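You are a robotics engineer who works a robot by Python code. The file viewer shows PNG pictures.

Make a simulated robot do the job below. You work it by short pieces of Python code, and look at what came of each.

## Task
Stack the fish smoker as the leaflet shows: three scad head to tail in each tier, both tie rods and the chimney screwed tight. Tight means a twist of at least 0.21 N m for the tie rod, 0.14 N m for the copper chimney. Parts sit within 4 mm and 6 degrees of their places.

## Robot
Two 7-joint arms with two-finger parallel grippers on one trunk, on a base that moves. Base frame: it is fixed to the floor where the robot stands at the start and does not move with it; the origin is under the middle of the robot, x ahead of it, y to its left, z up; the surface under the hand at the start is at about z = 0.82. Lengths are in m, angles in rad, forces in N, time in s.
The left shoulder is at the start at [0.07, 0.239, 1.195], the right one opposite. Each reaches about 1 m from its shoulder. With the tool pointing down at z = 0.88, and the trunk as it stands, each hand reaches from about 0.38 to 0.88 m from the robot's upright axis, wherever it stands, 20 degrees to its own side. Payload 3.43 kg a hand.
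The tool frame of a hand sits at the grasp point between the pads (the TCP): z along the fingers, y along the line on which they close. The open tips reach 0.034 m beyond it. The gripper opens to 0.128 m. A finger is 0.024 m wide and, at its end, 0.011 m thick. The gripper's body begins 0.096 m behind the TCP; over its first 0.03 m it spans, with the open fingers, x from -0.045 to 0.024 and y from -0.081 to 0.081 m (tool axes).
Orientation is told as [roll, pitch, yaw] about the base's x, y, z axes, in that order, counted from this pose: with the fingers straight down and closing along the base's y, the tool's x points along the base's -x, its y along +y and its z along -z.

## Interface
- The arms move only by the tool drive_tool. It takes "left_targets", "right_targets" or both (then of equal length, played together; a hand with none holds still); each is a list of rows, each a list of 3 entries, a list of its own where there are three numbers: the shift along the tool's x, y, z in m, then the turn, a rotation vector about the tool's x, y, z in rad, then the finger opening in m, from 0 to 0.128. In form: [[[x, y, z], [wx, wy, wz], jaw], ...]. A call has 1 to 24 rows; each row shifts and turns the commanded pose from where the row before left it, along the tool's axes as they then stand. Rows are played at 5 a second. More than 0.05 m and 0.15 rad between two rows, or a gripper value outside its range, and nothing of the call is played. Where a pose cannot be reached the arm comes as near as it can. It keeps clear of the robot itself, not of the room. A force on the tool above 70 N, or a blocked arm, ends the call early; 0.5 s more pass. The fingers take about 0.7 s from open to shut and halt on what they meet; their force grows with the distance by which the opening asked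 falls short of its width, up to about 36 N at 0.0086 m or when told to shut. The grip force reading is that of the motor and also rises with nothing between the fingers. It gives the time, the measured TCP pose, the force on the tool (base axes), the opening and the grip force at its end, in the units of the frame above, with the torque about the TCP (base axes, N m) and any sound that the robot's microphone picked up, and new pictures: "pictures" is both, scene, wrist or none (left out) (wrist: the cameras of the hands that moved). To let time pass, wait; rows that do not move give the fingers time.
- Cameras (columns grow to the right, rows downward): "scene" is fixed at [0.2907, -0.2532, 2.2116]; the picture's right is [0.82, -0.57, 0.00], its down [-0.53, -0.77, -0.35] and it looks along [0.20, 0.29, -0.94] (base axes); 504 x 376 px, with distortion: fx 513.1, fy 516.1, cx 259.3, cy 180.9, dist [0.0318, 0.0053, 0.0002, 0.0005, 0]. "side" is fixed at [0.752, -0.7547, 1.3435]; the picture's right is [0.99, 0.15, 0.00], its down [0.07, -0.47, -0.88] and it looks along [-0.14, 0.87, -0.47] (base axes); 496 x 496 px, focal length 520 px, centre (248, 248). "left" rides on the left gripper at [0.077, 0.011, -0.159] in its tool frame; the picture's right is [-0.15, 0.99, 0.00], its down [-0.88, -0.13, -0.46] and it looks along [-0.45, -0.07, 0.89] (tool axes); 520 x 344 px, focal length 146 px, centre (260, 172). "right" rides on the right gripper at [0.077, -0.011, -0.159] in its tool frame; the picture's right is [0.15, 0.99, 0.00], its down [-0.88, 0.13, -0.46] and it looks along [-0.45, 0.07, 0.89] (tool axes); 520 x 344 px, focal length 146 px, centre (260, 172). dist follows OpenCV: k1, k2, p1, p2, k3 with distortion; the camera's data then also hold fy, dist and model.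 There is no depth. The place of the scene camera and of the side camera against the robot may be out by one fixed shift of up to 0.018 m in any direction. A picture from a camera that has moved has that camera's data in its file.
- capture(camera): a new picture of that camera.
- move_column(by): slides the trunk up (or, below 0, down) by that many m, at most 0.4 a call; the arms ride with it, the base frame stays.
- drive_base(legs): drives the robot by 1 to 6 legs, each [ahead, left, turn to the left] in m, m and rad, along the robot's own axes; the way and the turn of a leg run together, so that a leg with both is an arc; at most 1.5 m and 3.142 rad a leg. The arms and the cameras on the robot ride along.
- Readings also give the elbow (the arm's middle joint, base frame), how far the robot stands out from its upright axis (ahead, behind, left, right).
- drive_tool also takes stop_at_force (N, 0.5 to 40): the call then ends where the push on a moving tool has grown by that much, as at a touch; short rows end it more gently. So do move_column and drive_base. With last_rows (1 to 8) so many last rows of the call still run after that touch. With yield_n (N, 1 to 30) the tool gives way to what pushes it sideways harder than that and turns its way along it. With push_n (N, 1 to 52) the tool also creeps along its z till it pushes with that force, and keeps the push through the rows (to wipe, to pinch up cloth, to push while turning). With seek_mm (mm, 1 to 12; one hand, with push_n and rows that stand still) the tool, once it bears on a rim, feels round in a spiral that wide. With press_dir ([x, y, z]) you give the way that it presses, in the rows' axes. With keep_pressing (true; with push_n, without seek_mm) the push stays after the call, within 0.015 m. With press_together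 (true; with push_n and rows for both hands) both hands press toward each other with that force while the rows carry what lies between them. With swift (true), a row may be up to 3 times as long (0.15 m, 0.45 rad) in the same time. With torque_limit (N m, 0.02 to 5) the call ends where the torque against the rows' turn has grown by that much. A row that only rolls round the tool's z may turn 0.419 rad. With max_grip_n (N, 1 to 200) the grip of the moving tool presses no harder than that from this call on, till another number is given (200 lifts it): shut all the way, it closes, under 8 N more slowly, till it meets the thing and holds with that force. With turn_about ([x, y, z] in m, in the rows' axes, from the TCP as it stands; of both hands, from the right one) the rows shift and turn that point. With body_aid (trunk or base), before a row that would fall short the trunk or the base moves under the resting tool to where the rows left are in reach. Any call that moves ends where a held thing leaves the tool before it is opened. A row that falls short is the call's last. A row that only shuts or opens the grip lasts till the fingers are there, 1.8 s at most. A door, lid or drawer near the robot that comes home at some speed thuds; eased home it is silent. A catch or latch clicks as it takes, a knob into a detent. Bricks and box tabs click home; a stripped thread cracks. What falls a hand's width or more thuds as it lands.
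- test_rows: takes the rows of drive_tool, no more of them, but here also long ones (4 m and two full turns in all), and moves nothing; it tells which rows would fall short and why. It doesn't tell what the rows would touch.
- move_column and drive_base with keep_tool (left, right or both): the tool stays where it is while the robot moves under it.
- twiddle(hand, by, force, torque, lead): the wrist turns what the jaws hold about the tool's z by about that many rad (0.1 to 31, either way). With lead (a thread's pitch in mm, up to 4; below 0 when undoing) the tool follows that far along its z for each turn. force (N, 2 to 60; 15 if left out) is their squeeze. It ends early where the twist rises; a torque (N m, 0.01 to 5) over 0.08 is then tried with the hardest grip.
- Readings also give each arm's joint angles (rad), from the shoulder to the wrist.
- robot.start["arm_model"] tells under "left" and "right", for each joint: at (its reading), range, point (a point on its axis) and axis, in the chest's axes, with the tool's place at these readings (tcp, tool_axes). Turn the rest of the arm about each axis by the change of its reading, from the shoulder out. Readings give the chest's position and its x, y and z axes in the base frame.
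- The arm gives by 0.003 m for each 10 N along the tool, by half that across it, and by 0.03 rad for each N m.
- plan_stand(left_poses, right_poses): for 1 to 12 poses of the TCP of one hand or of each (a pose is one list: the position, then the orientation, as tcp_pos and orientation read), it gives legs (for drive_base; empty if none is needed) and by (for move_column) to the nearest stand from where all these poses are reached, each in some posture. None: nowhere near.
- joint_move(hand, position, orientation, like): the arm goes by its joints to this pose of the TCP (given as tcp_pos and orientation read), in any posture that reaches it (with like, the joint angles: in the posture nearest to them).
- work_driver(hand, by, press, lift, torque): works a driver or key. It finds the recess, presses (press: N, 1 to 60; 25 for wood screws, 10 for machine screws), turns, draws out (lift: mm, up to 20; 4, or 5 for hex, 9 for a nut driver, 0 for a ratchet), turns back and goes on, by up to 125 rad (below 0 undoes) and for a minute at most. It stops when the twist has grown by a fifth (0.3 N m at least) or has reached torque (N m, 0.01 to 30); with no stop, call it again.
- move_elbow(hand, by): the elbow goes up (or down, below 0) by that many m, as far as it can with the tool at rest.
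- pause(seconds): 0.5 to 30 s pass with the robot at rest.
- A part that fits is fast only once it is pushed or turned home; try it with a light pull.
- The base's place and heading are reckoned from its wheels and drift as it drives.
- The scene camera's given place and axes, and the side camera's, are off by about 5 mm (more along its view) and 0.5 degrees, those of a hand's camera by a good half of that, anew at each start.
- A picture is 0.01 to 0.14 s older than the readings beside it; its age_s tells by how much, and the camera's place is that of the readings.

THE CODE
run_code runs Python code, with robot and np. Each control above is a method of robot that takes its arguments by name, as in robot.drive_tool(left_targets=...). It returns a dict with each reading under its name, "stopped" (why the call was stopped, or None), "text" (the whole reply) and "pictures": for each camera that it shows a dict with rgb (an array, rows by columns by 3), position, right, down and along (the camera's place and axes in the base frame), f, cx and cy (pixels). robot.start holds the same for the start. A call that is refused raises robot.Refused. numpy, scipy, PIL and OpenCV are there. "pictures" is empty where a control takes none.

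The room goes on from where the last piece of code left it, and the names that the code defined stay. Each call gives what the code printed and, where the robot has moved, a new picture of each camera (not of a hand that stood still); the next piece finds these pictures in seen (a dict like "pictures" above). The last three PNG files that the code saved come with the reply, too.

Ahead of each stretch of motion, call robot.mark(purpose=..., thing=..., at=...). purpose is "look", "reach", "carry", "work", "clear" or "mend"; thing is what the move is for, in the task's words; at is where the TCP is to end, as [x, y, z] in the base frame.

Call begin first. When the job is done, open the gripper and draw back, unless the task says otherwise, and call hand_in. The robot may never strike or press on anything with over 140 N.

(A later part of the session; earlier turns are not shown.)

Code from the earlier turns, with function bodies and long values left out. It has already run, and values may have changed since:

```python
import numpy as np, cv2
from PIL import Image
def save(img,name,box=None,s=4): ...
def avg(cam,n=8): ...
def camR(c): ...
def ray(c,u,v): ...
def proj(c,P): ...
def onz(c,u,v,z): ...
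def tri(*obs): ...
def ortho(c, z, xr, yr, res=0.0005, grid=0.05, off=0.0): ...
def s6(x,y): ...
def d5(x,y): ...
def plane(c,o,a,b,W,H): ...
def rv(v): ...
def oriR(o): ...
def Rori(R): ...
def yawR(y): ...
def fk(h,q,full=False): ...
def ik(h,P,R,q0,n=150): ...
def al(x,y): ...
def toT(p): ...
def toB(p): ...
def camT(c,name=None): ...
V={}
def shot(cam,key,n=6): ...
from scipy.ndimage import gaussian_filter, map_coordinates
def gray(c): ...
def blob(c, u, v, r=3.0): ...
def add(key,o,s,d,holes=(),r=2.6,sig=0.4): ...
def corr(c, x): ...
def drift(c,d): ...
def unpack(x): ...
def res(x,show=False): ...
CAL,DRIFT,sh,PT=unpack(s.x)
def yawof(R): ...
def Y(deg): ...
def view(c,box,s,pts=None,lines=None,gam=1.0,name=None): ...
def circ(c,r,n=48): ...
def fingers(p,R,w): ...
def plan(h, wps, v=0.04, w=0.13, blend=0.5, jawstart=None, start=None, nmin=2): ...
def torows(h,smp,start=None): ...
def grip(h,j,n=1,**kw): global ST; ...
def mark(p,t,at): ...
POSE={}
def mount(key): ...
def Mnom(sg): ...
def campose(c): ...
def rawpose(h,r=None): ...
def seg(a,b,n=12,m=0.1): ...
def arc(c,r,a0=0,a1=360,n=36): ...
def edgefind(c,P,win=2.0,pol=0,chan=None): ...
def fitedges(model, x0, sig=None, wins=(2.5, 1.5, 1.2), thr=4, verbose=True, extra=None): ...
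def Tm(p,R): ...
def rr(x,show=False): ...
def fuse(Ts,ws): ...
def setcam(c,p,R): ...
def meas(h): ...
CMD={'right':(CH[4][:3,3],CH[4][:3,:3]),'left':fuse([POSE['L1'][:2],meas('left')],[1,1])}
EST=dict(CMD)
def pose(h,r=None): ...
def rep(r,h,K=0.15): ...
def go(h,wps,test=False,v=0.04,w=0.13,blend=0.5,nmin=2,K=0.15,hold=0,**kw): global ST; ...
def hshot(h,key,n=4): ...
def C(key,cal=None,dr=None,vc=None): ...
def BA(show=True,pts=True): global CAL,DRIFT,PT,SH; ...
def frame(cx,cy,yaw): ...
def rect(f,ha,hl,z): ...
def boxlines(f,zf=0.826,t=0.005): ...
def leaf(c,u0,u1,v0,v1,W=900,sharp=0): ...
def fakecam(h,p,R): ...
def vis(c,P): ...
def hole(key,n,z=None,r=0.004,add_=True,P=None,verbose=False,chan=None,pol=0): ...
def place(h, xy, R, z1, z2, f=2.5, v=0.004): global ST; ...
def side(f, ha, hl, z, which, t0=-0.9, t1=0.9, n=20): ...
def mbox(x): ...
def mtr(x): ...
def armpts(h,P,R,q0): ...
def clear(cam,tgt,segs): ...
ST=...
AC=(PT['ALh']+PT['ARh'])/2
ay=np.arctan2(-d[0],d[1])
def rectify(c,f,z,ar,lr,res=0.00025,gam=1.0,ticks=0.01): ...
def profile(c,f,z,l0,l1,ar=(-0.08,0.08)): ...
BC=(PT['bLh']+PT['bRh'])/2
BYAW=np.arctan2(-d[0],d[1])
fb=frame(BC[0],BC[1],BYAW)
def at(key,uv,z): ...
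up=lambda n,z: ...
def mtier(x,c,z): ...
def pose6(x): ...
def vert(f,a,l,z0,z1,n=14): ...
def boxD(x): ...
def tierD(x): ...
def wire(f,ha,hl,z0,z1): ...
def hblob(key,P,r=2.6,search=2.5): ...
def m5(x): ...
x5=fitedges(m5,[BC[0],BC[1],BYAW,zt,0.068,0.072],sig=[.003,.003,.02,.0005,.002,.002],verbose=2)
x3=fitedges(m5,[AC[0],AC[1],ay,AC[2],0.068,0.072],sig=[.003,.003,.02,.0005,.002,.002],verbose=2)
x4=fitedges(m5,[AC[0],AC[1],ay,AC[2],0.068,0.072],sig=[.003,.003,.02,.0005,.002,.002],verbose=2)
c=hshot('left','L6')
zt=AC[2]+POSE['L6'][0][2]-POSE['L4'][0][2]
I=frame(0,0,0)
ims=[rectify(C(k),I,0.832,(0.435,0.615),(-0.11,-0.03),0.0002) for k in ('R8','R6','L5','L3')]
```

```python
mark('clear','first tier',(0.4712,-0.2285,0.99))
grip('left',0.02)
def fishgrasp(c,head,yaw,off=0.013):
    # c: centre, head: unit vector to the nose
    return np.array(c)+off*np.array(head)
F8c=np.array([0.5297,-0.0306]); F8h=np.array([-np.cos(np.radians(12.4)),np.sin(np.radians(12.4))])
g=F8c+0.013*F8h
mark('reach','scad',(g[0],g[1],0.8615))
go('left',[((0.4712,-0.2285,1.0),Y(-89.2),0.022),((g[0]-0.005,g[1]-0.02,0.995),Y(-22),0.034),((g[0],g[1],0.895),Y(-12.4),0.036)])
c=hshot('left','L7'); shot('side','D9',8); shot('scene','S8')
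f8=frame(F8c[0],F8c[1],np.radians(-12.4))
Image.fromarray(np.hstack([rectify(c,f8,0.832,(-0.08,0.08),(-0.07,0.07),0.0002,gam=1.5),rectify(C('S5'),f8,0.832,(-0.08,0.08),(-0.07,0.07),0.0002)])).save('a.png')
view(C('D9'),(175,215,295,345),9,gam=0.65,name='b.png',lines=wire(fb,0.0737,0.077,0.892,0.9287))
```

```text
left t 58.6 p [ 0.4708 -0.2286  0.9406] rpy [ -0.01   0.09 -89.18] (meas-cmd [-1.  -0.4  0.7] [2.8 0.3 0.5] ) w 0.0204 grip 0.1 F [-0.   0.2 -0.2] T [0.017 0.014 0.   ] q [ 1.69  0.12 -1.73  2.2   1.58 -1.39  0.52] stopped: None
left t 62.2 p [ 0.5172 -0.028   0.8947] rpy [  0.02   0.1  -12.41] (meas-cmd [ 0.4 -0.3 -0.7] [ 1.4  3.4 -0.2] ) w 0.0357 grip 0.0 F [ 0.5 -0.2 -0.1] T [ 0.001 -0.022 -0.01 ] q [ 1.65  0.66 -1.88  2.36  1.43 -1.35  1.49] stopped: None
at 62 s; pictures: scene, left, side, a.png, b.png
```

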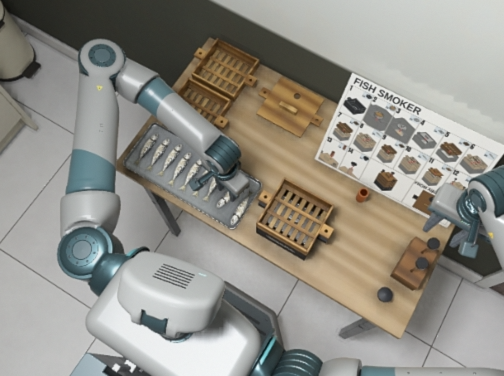

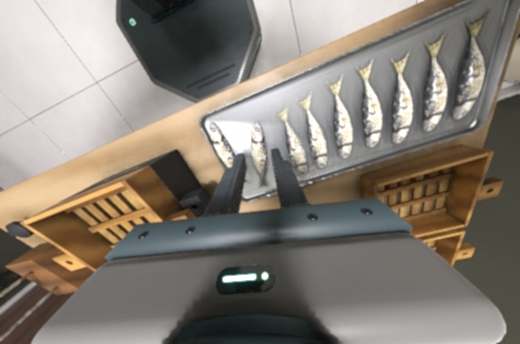

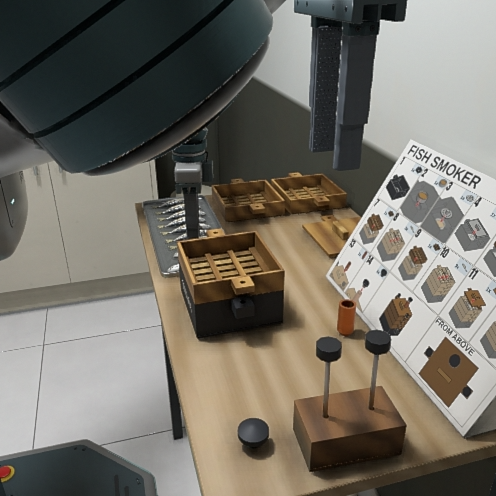

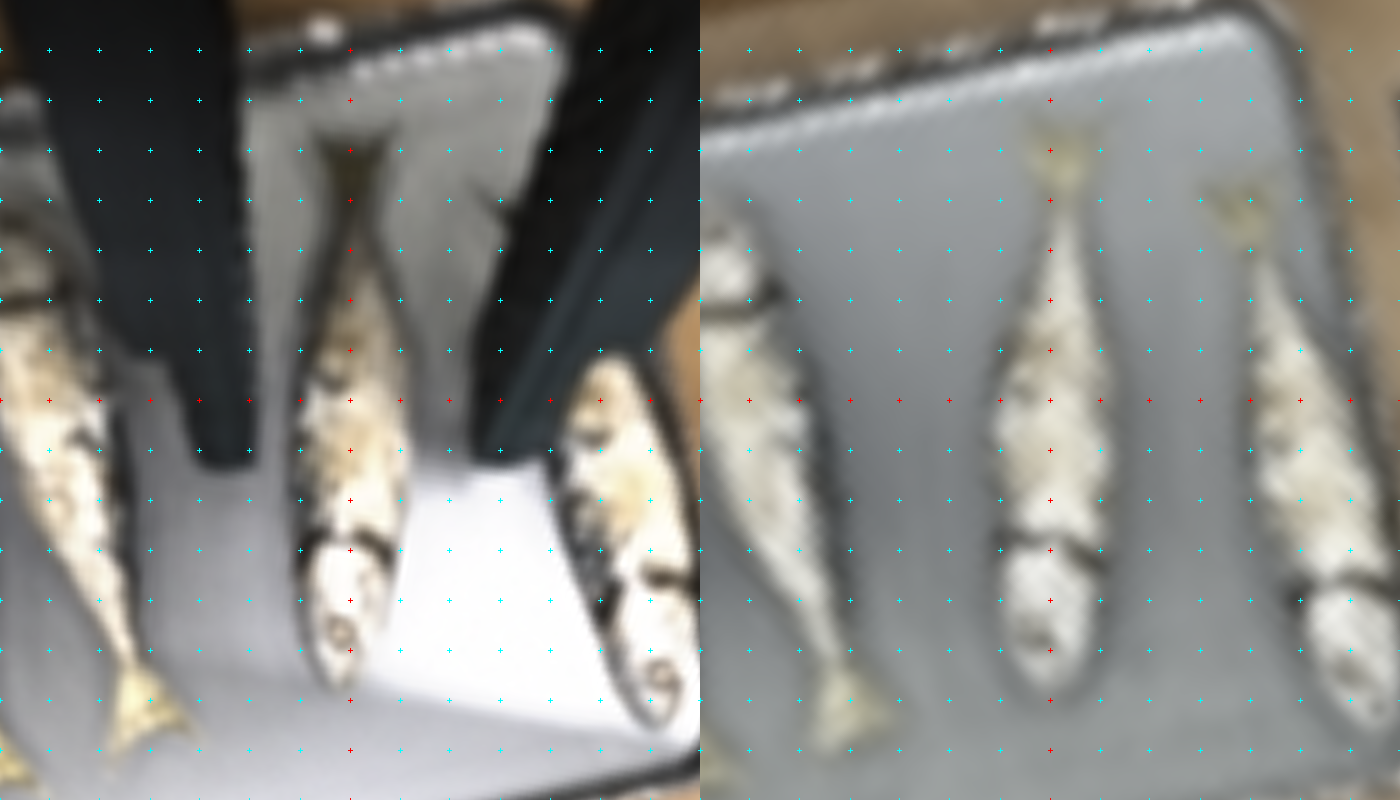

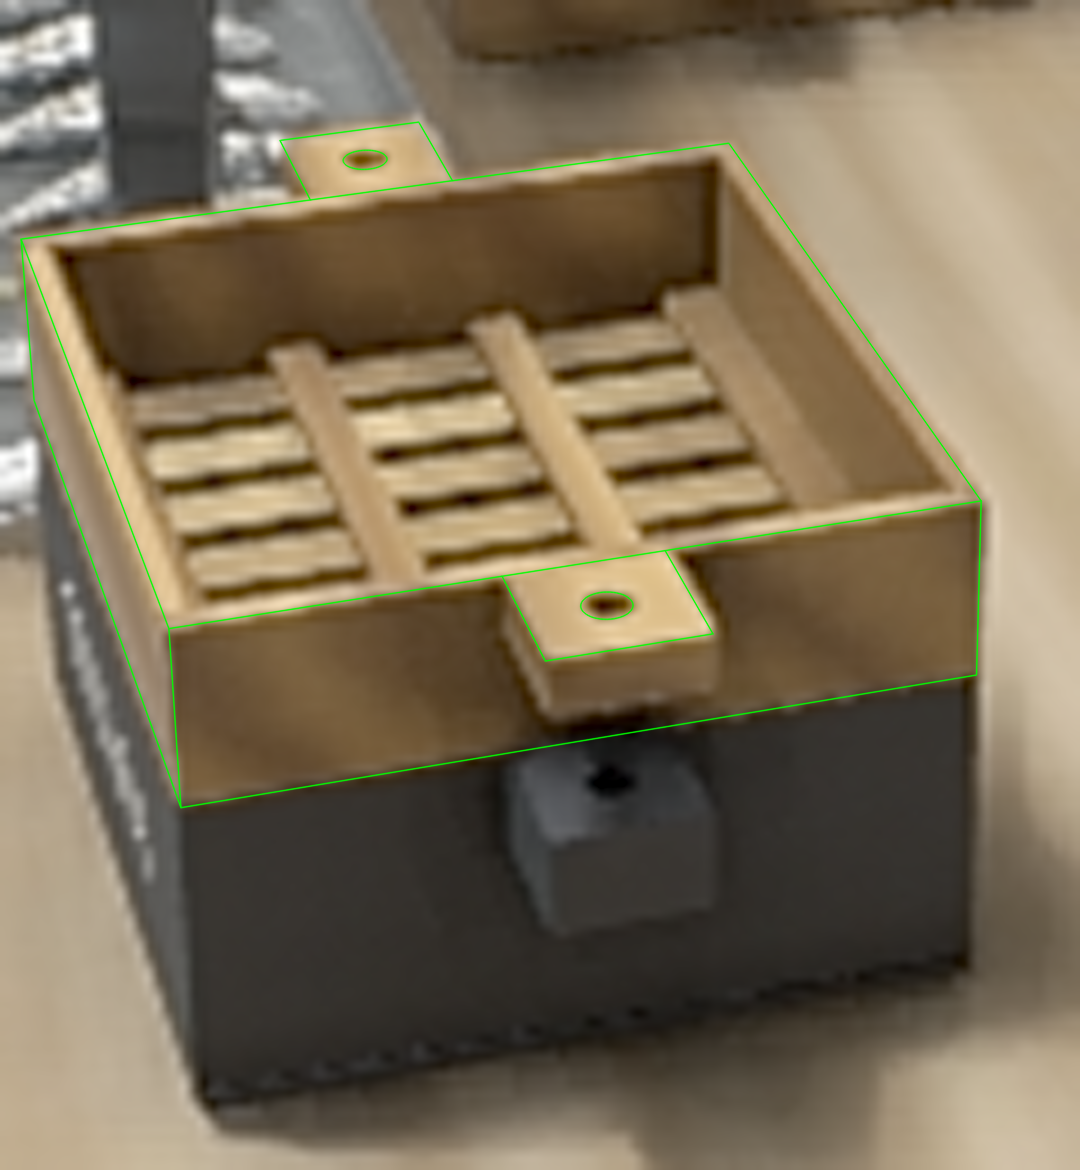

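```python
g=f8([-0.013,0.0003,0.8615])
mark('reach','scad',g)
go('left',[(g,Y(-13.2),0.034)],v=0.02)
grip('left',0.0,max_grip_n=8)
c=hshot('left','L8')
def toolframe(key):
    p,R,_=POSE[key]; return frame(p[0],p[1],np.arctan2(R[1,0],R[0,0]))
im1=rectify(c,toolframe('L8'),0.832,(-0.09,0.06),(-0.04,0.04),0.0002,gam=1.2)
w=ST['left_width']
if 0.018<w<0.028:
    t=fb([0.0412,0.013,0.965]); t[0]-=0.0012
    mark('carry','scad',(t[0],t[1],0.932))
    go('left',[((g[0],g[1]-0.003,0.99),Y(-20),None),((t[0],t[1]+0.01,0.99),Y(-86),None),(t,Y(-89.15),None)],hold=1)
    c=hshot('left','L9'); shot('side','D10',8)
    zf=0.832+POSE['L9'][0][2]-POSE['L8'][0][2]
    im2=rectify(c,toolframe('L9'),zf,(-0.09,0.06),(-0.04,0.04),0.0002,gam=0.9)
    Image.fromarray(np.hstack([im1,im2])).save('a.png')
    Image.fromarray(np.hstack([rectify(c,fb,zf,(-0.085,0.085),(-0.085,0.115),0.00025),rectify(c,fb,0.9287,(-0.085,0.085),(-0.085,0.115),0.00025)])).save('b.png')
    view(C('D10'),(175,195,305,325),9,gam=0.65,name='c.png',lines=fingers(*POSE['L9']))
```

```text
left t 63.3 p [ 0.5167 -0.0274  0.8619] rpy [  0.15  -0.04 -13.11] (meas-cmd [-0.8  0.2  0.8] [ 4.8 -2.5  3.1] ) w 0.0357 grip 0.1 F [ 0.3 -0.1  0.2] T [-0.006  0.035  0.   ] q [ 1.58  0.66 -1.92  2.35  1.33 -1.33  1.49] stopped: None
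left t 64.4 p [ 0.5163 -0.0278  0.8616] rpy [  0.12  -0.03 -13.08] (meas-cmd [-1.3 -0.7 -0.1] [ 2.5 -1.4  3.2] ) w 0.0233 grip 8.6 F [0.7 0.9 0.4] T [-0.005  0.013  0.   ] q [ 1.58  0.66 -1.92  2.35  1.33 -1.33  1.49] stopped: None
left t 68.2 p [ 0.5837 -0.2137  0.9646] rpy [  0.09   0.04 -89.12] (meas-cmd [-0.9 -0.4 -0.9] [ 1.5 -3.2  1. ] ) w 0.0231 grip 7.6 F [ 0.6  0.4 -0.1] T [-0.022 -0.001 -0.03 ] q [ 1.7   0.22 -1.7   1.94  1.65 -1.43  0.16] stopped: None
at 68 s; pictures: scene, left, side, a.png, b.png, c.png
```

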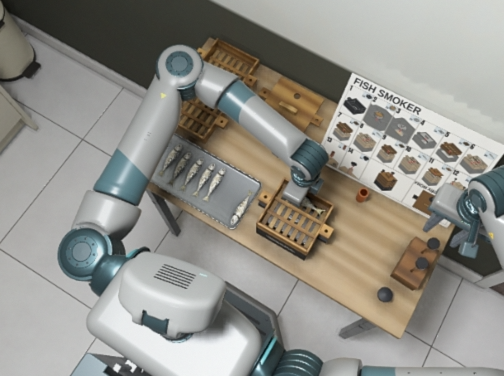

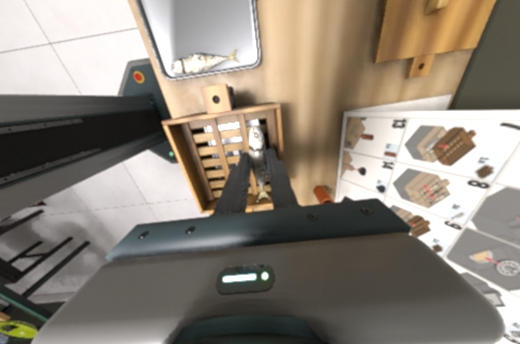

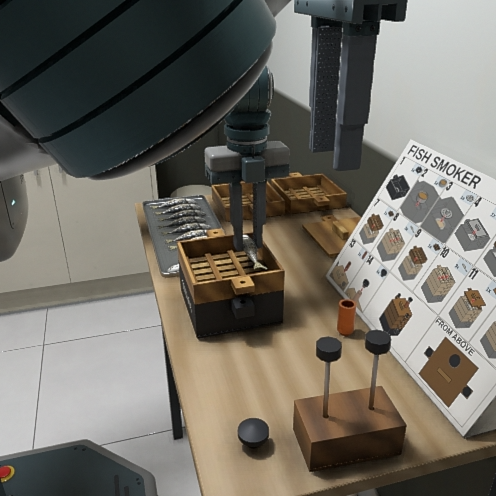

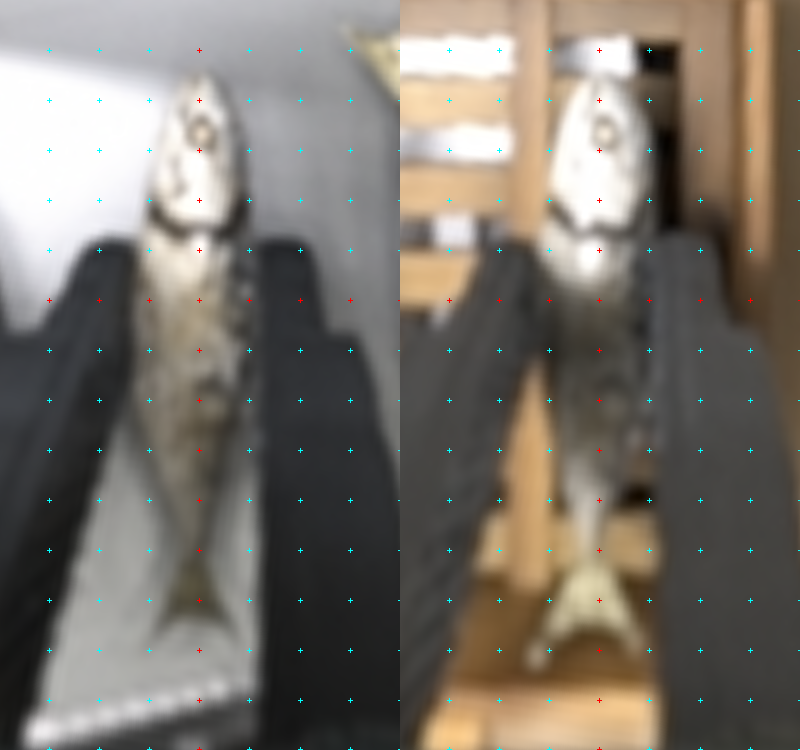

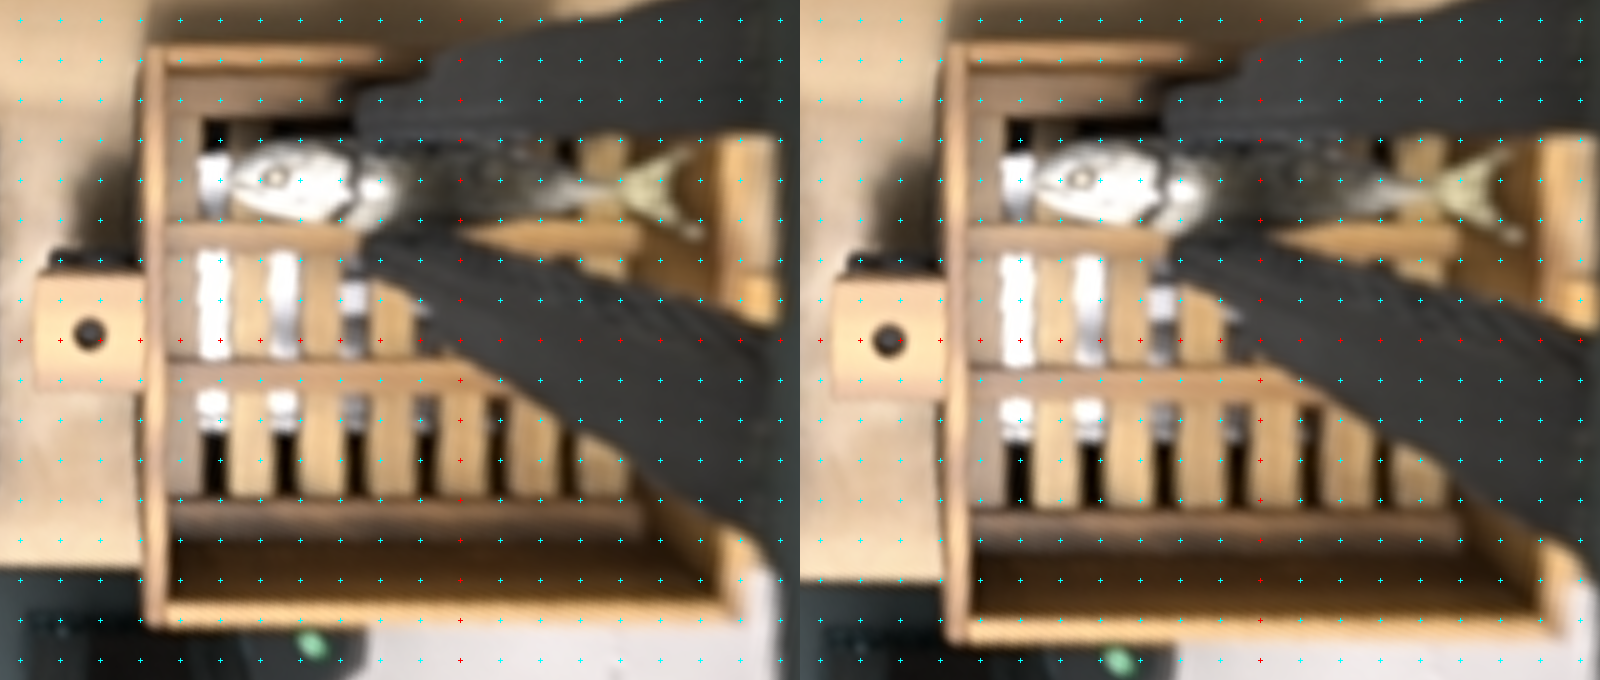

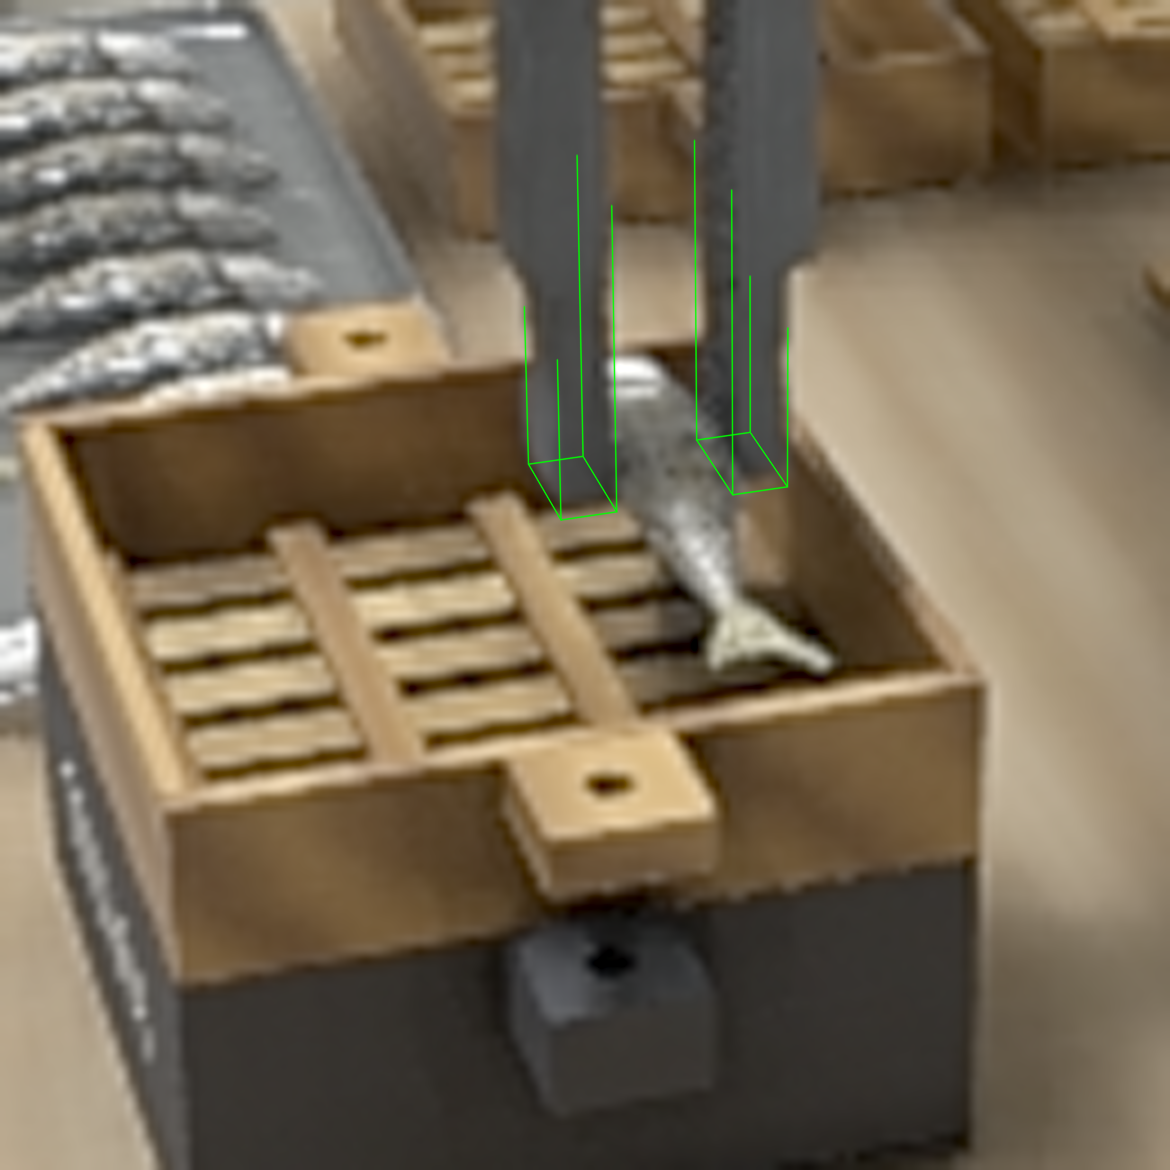

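```python
print(CMD['left'][0])
mark('carry','scad',(0.5855,-0.2125,0.931))
place('left',(0.5855,-0.2125),Y(-89.15),0.945,0.927,v=0.005,f=2.5)
c=hshot('left','L10'); shot('side','D11',8)
zf=0.832+POSE['L10'][0][2]-POSE['L8'][0][2]; print(zf)
Image.fromarray(np.hstack([rectify(c,fb,zf,(-0.085,0.085),(-0.085,0.115),0.00025)])).save('a.png')
view(C('D11'),(175,195,305,325),8,gam=0.65,name='b.png',lines=fingers(*POSE['L10']))
```

```text
[ 0.584  -0.2135  0.9649]
left t 70.6 p [ 0.586  -0.2123  0.9295] rpy [  0.1    0.08 -89.1 ] (meas-cmd [0.5 0.2 2.5] [ 1.4 -1.7  0.8] ) w 0.0231 grip 7.8 F [-0.5 -1.1  0.8] T [-0.01   0.026 -0.02 ] q [ 1.67  0.22 -1.75  1.94  1.6  -1.39  0.16] stopped: stopped in row 9 (left hand): the force on the tool changed by as much as was asked; the commanded pose now lies on the row's line, as far along as the tool got
   ["stopped in row 9 (left hand): the force on the tool changed by as much as was asked; the commanded pose now lies on the row's line, as far along as the tool got"]
0.8999153099795393
at 71 s; pictures: scene, left, side, a.png, b.png
```

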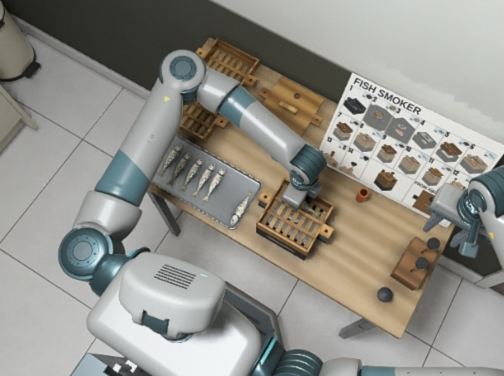

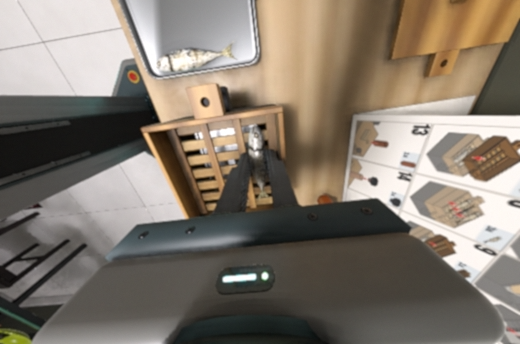

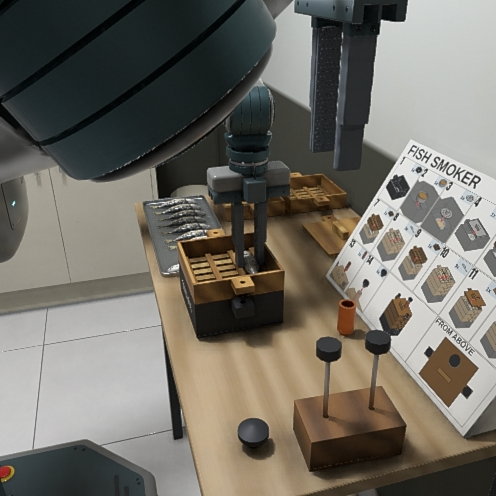

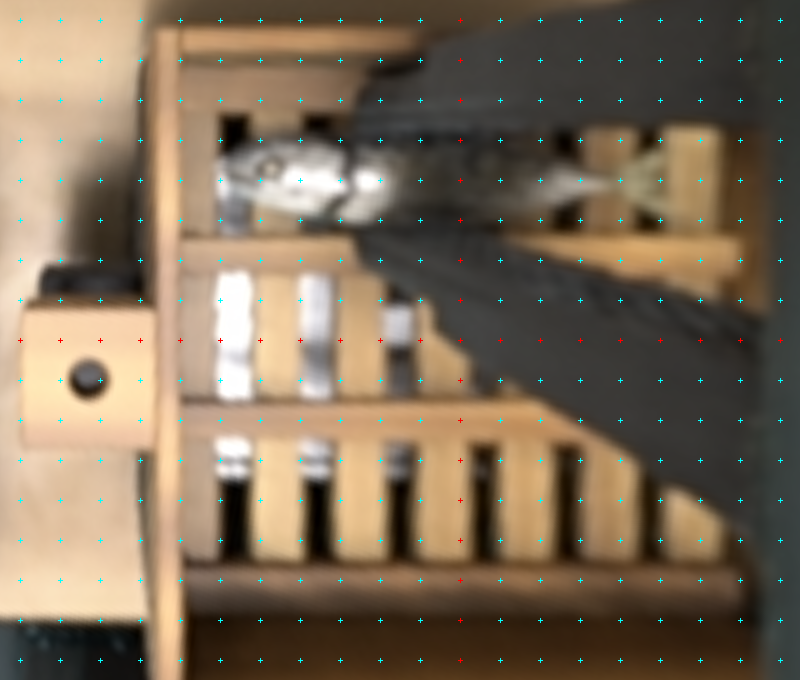

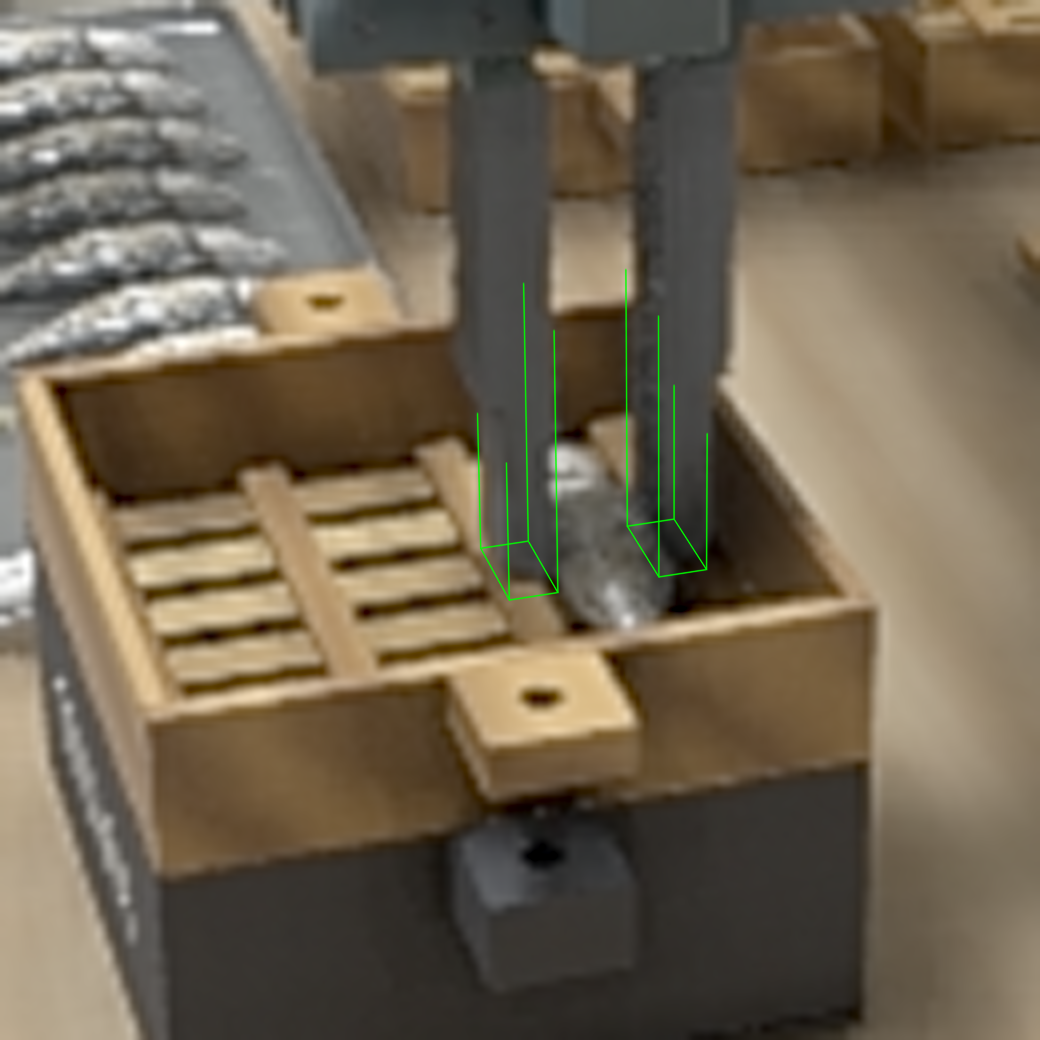

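```python
mark('clear','scad',(0.5855,-0.2125,0.99))
grip('left',0.028)
g=np.array([0.4988,-0.0776])
mark('reach','scad',(g[0],g[1],0.867))
go('left',[((0.5855,-0.2125,0.995),Y(-89.15),0.028),((g[0]+0.005,g[1]-0.005,0.995),Y(-6),0.032),((g[0],g[1],0.89),Y(2),0.033)])
c=hshot('left','L11'); shot('side','D12',8); shot('scene','S9',8)
Image.fromarray(np.hstack([rectify(c,toolframe('L11'),0.832,(-0.09,0.06),(-0.05,0.05),0.0002,gam=1.2)])).save('a.png')
Image.fromarray(np.hstack([rectify(C('S9'),fb,0.900,(-0.085,0.085),(-0.085,0.085),0.00025),rectify(c,fb,0.900,(-0.085,0.085),(-0.085,0.085),0.00025)])).save('b.png')
```

```text
left t 71.2 p [ 0.5853 -0.2126  0.9299] rpy [ -0.     0.06 -89.11] (meas-cmd [-0.5 -0.3  0.7] [1.5 0.6 1.3] ) w 0.0279 grip 0.0 F [-0.3  0.   0. ] T [0.017 0.014 0.04 ] q [ 1.67  0.22 -1.75  1.94  1.6  -1.39  0.16] stopped: None
left t 75.1 p [ 0.4985 -0.078   0.8899] rpy [-0.05  0.07  1.85] (meas-cmd [-0.6 -0.8 -0.3] [-1.7  2.2 -5.4] ) w 0.032 grip 0.0 F [-0.4  0.8 -0.3] T [0.004 0.009 0.03 ] q [ 1.65  0.51 -1.9   2.37  1.41 -1.32  1.9 ] stopped: None
at 75 s; pictures: scene, left, side, a.png, b.png
```

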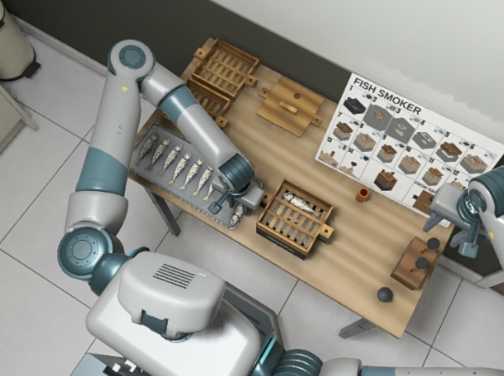

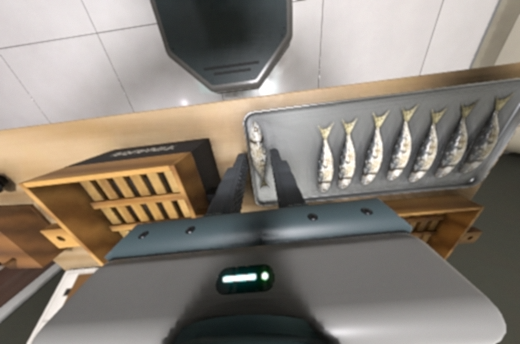

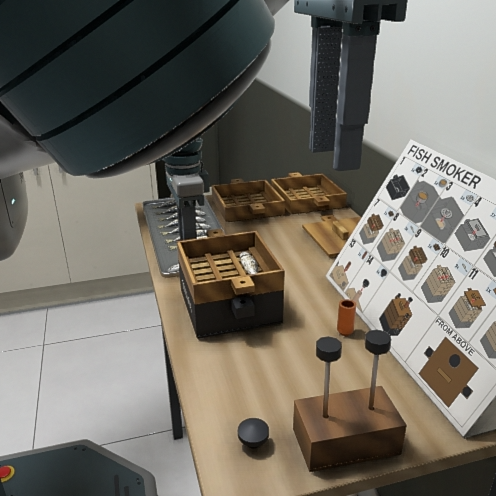

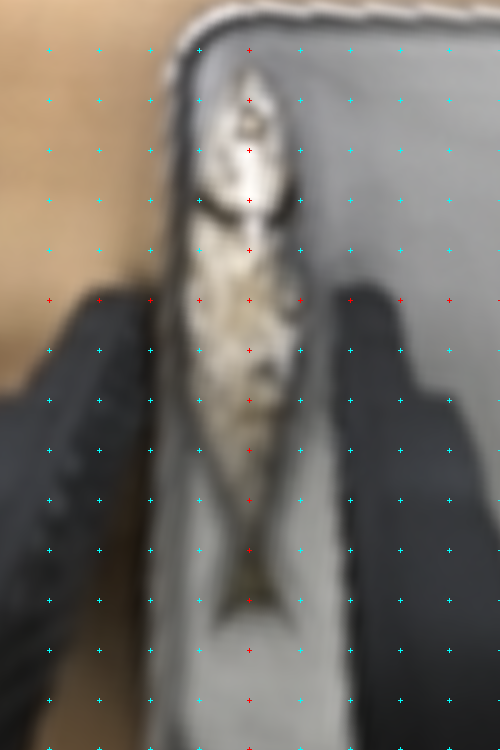

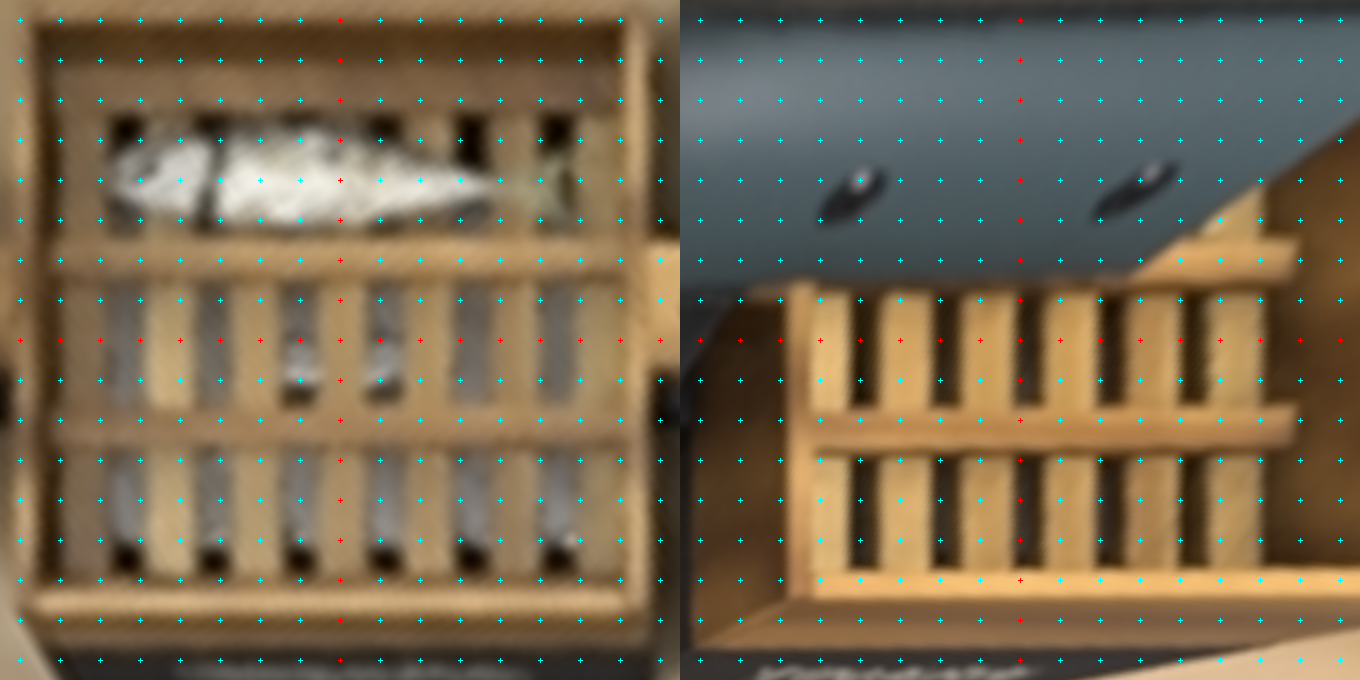

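```python
mark('reach','scad',(g[0],g[1],0.867))
go('left',[((g[0],g[1],0.876),Y(2),0.032),((g[0],g[1],0.8668),Y(2),0.032)],v=0.008,stop_at_force=2.5)
c=hshot('left','L12')
Image.fromarray(np.hstack([rectify(c,toolframe('L12'),0.832,(-0.09,0.06),(-0.05,0.05),0.0002,gam=1.0)])).save('a.png')
```

```text
left t 76.6 p [ 0.4984 -0.078   0.8666] rpy [-0.    0.09  2.1 ] (meas-cmd [-0.8 -0.8 -0.5] [-0.2  3.3  3.4] ) w 0.032 grip 0.0 F [-0.8 -0.8 -0.7] T [0.   0.   0.02] q [ 1.6   0.51 -1.92  2.35  1.35 -1.31  1.91] stopped: None
at 77 s; pictures: scene, left, side, a.png
```

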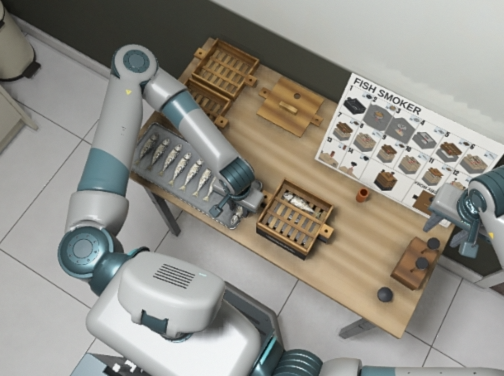

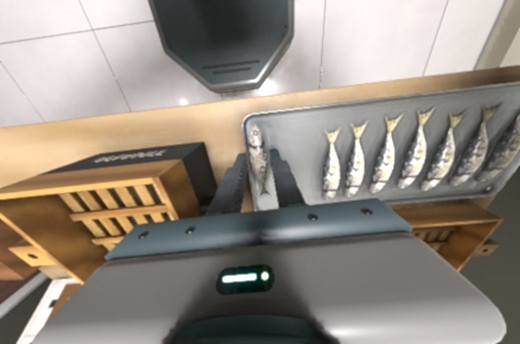

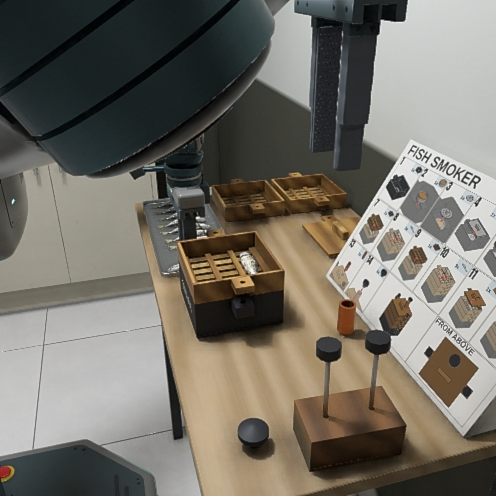

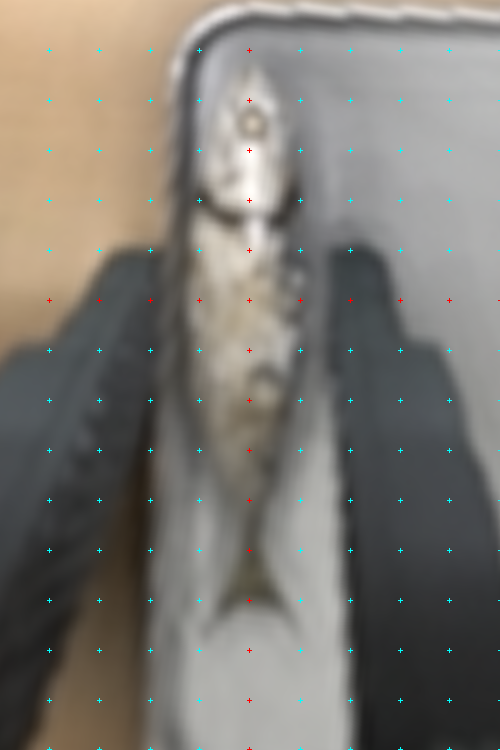

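```python
mark('work','scad',(g[0],g[1]+0.02,0.8668))
go('left',[((g[0]-0.0005,g[1]+0.020,0.8668),Y(2),0.032)],v=0.006,stop_at_force=5)
c=hshot('left','L13')
Image.fromarray(np.hstack([rectify(c,toolframe('L13'),0.832,(-0.09,0.06),(-0.05,0.05),0.0002,gam=1.0)])).save('a.png')
```

```text
left t 78.2 p [ 0.4981 -0.0572  0.8672] rpy [-0.04  0.12  2.1 ] (meas-cmd [-0.3  0.7  0.7] [-1.4  4.1  3.6] ) w 0.032 grip 0.0 F [-0.4 -0.6 -0.5] T [-0.033  0.025  0.01 ] q [ 1.63  0.56 -1.95  2.38  1.35 -1.29  1.88] stopped: None
at 78 s; pictures: scene, left, side, a.png
```

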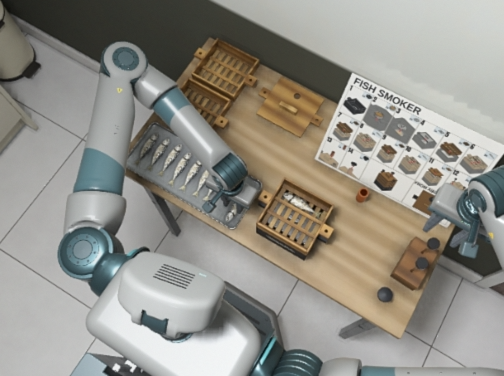

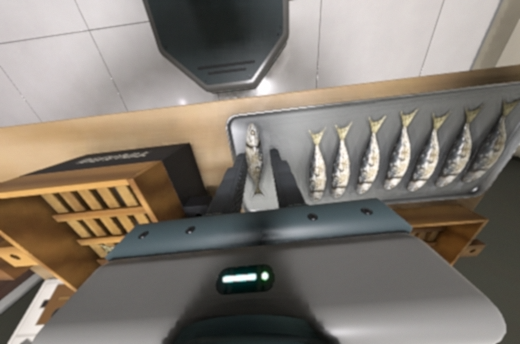

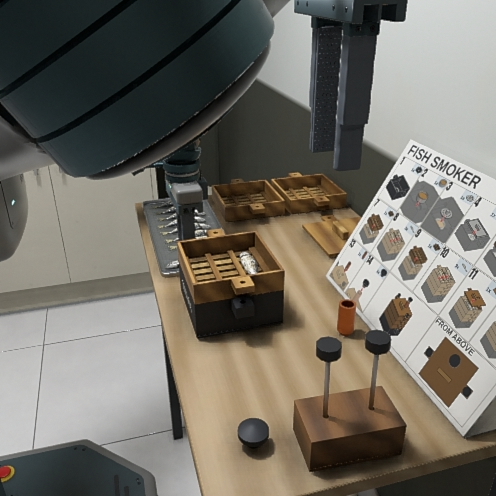

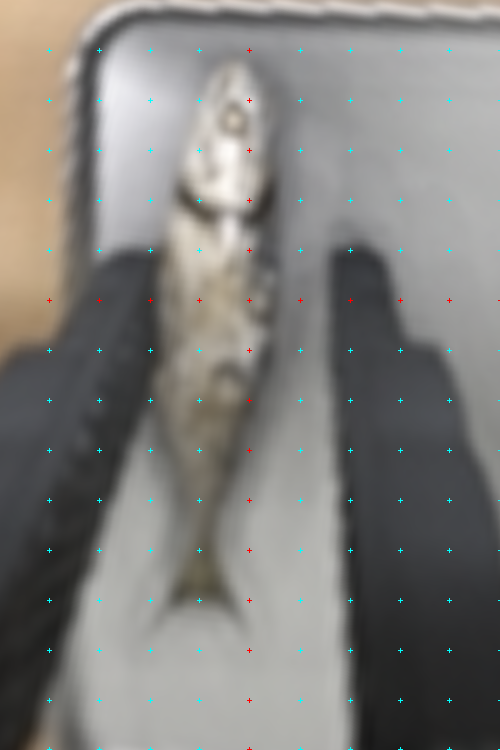

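```python
g=np.array([0.4965,-0.0597,0.8615])
mark('reach','scad',g)
go('left',[((g[0],g[1],0.866),Y(0),0.032),(g,Y(-1),0.032)],v=0.004,stop_at_force=4)
def fishcarry(g,yaw,lane,headleft,ztop,tag,zc=None):
    global KG,KH
    grip('left',0.0,max_grip_n=8)
    KG='Lg'+tag; KH='Lh'+tag
    c=hshot('left',KG)
    im1=rectify(c,toolframe(KG),0.832,(-0.09,0.09),(-0.03,0.03),0.0002,gam=1.0)
    w=ST['left_width']
    if not 0.018<w<0.028:
        Image.fromarray(im1).save('a.png'); print('BAD GRIP'); return
    t=fb([lane*0.041,0.0135 if headleft else -0.0135,ztop+0.036]); zc=zc or ztop+0.062
    mark('carry','scad',(t[0],t[1],ztop+0.001))
    y1=yaw+(-89.15-yaw)*0.25
    go('left',[((g[0],g[1]-0.003,zc),Y(y1),None),((t[0],t[1]+0.01,zc),Y(-89.15+(yaw+89.15)*0.03),None),(t,Y(-89.15),None)],hold=1)
    c=hshot('left',KH)
    zf=0.832+POSE[KH][0][2]-POSE[KG][0][2]
    im2=rectify(c,toolframe(KH),zf,(-0.09,0.09),(-0.03,0.03),0.0002,gam=0.8)
    Image.fromarray(np.hstack([im1,im2])).save('a.png')
    Image.fromarray(np.hstack([rectify(c,fb,zf,(-0.085,0.085),(-0.085,0.115),0.00025,gam=0.8),rectify(c,fb,ztop,(-0.085,0.085),(-0.085,0.115),0.00025,gam=0.8)])).save('b.png')
    print('CMD',CMD['left'][0],'EST',EST['left'][0])
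if not ST['stopped']: fishcarry(g,-1,-1,True,0.9287,'9')
```

```text
left t 79.4 p [ 0.4966 -0.0594  0.8611] rpy [ 0.08 -0.05 -0.99] (meas-cmd [ 0.3  0.7 -0.8] [ 2.9 -1.7  0.4] ) w 0.032 grip 0.0 F [ 0.1  0.6 -0.2] T [-0.013 -0.005  0.   ] q [ 1.62  0.55 -1.96  2.38  1.32 -1.29  1.84] stopped: None
left t 80.4 p [ 0.4969 -0.0595  0.8608] rpy [ 0.04 -0.09 -1.  ] (meas-cmd [ 0.8  0.1 -1.2] [ 0.6 -2.8 -0.1] ) w 0.0234 grip 8.6 F [1.3 0.9 2. ] T [-0.002  0.045  0.   ] q [ 1.62  0.55 -1.96  2.38  1.32 -1.29  1.84] stopped: None
left t 84.0 p [ 0.5032 -0.2141  0.9642] rpy [  0.04  -0.09 -89.08] (meas-cmd [ 0.2  0.2 -0.9] [-3.3 -1.5  2.4] ) w 0.0234 grip 8.5 F [-0.3  0.1  0. ] T [ 0.009 -0.004  0.01 ] q [ 1.75  0.18 -1.73  2.16  1.64 -1.36  0.4 ] stopped: None
CMD [ 0.5032 -0.2142  0.9646] EST [ 0.5032 -0.2141  0.9642]
at 84 s; pictures: scene, left, side, a.png, b.png
```

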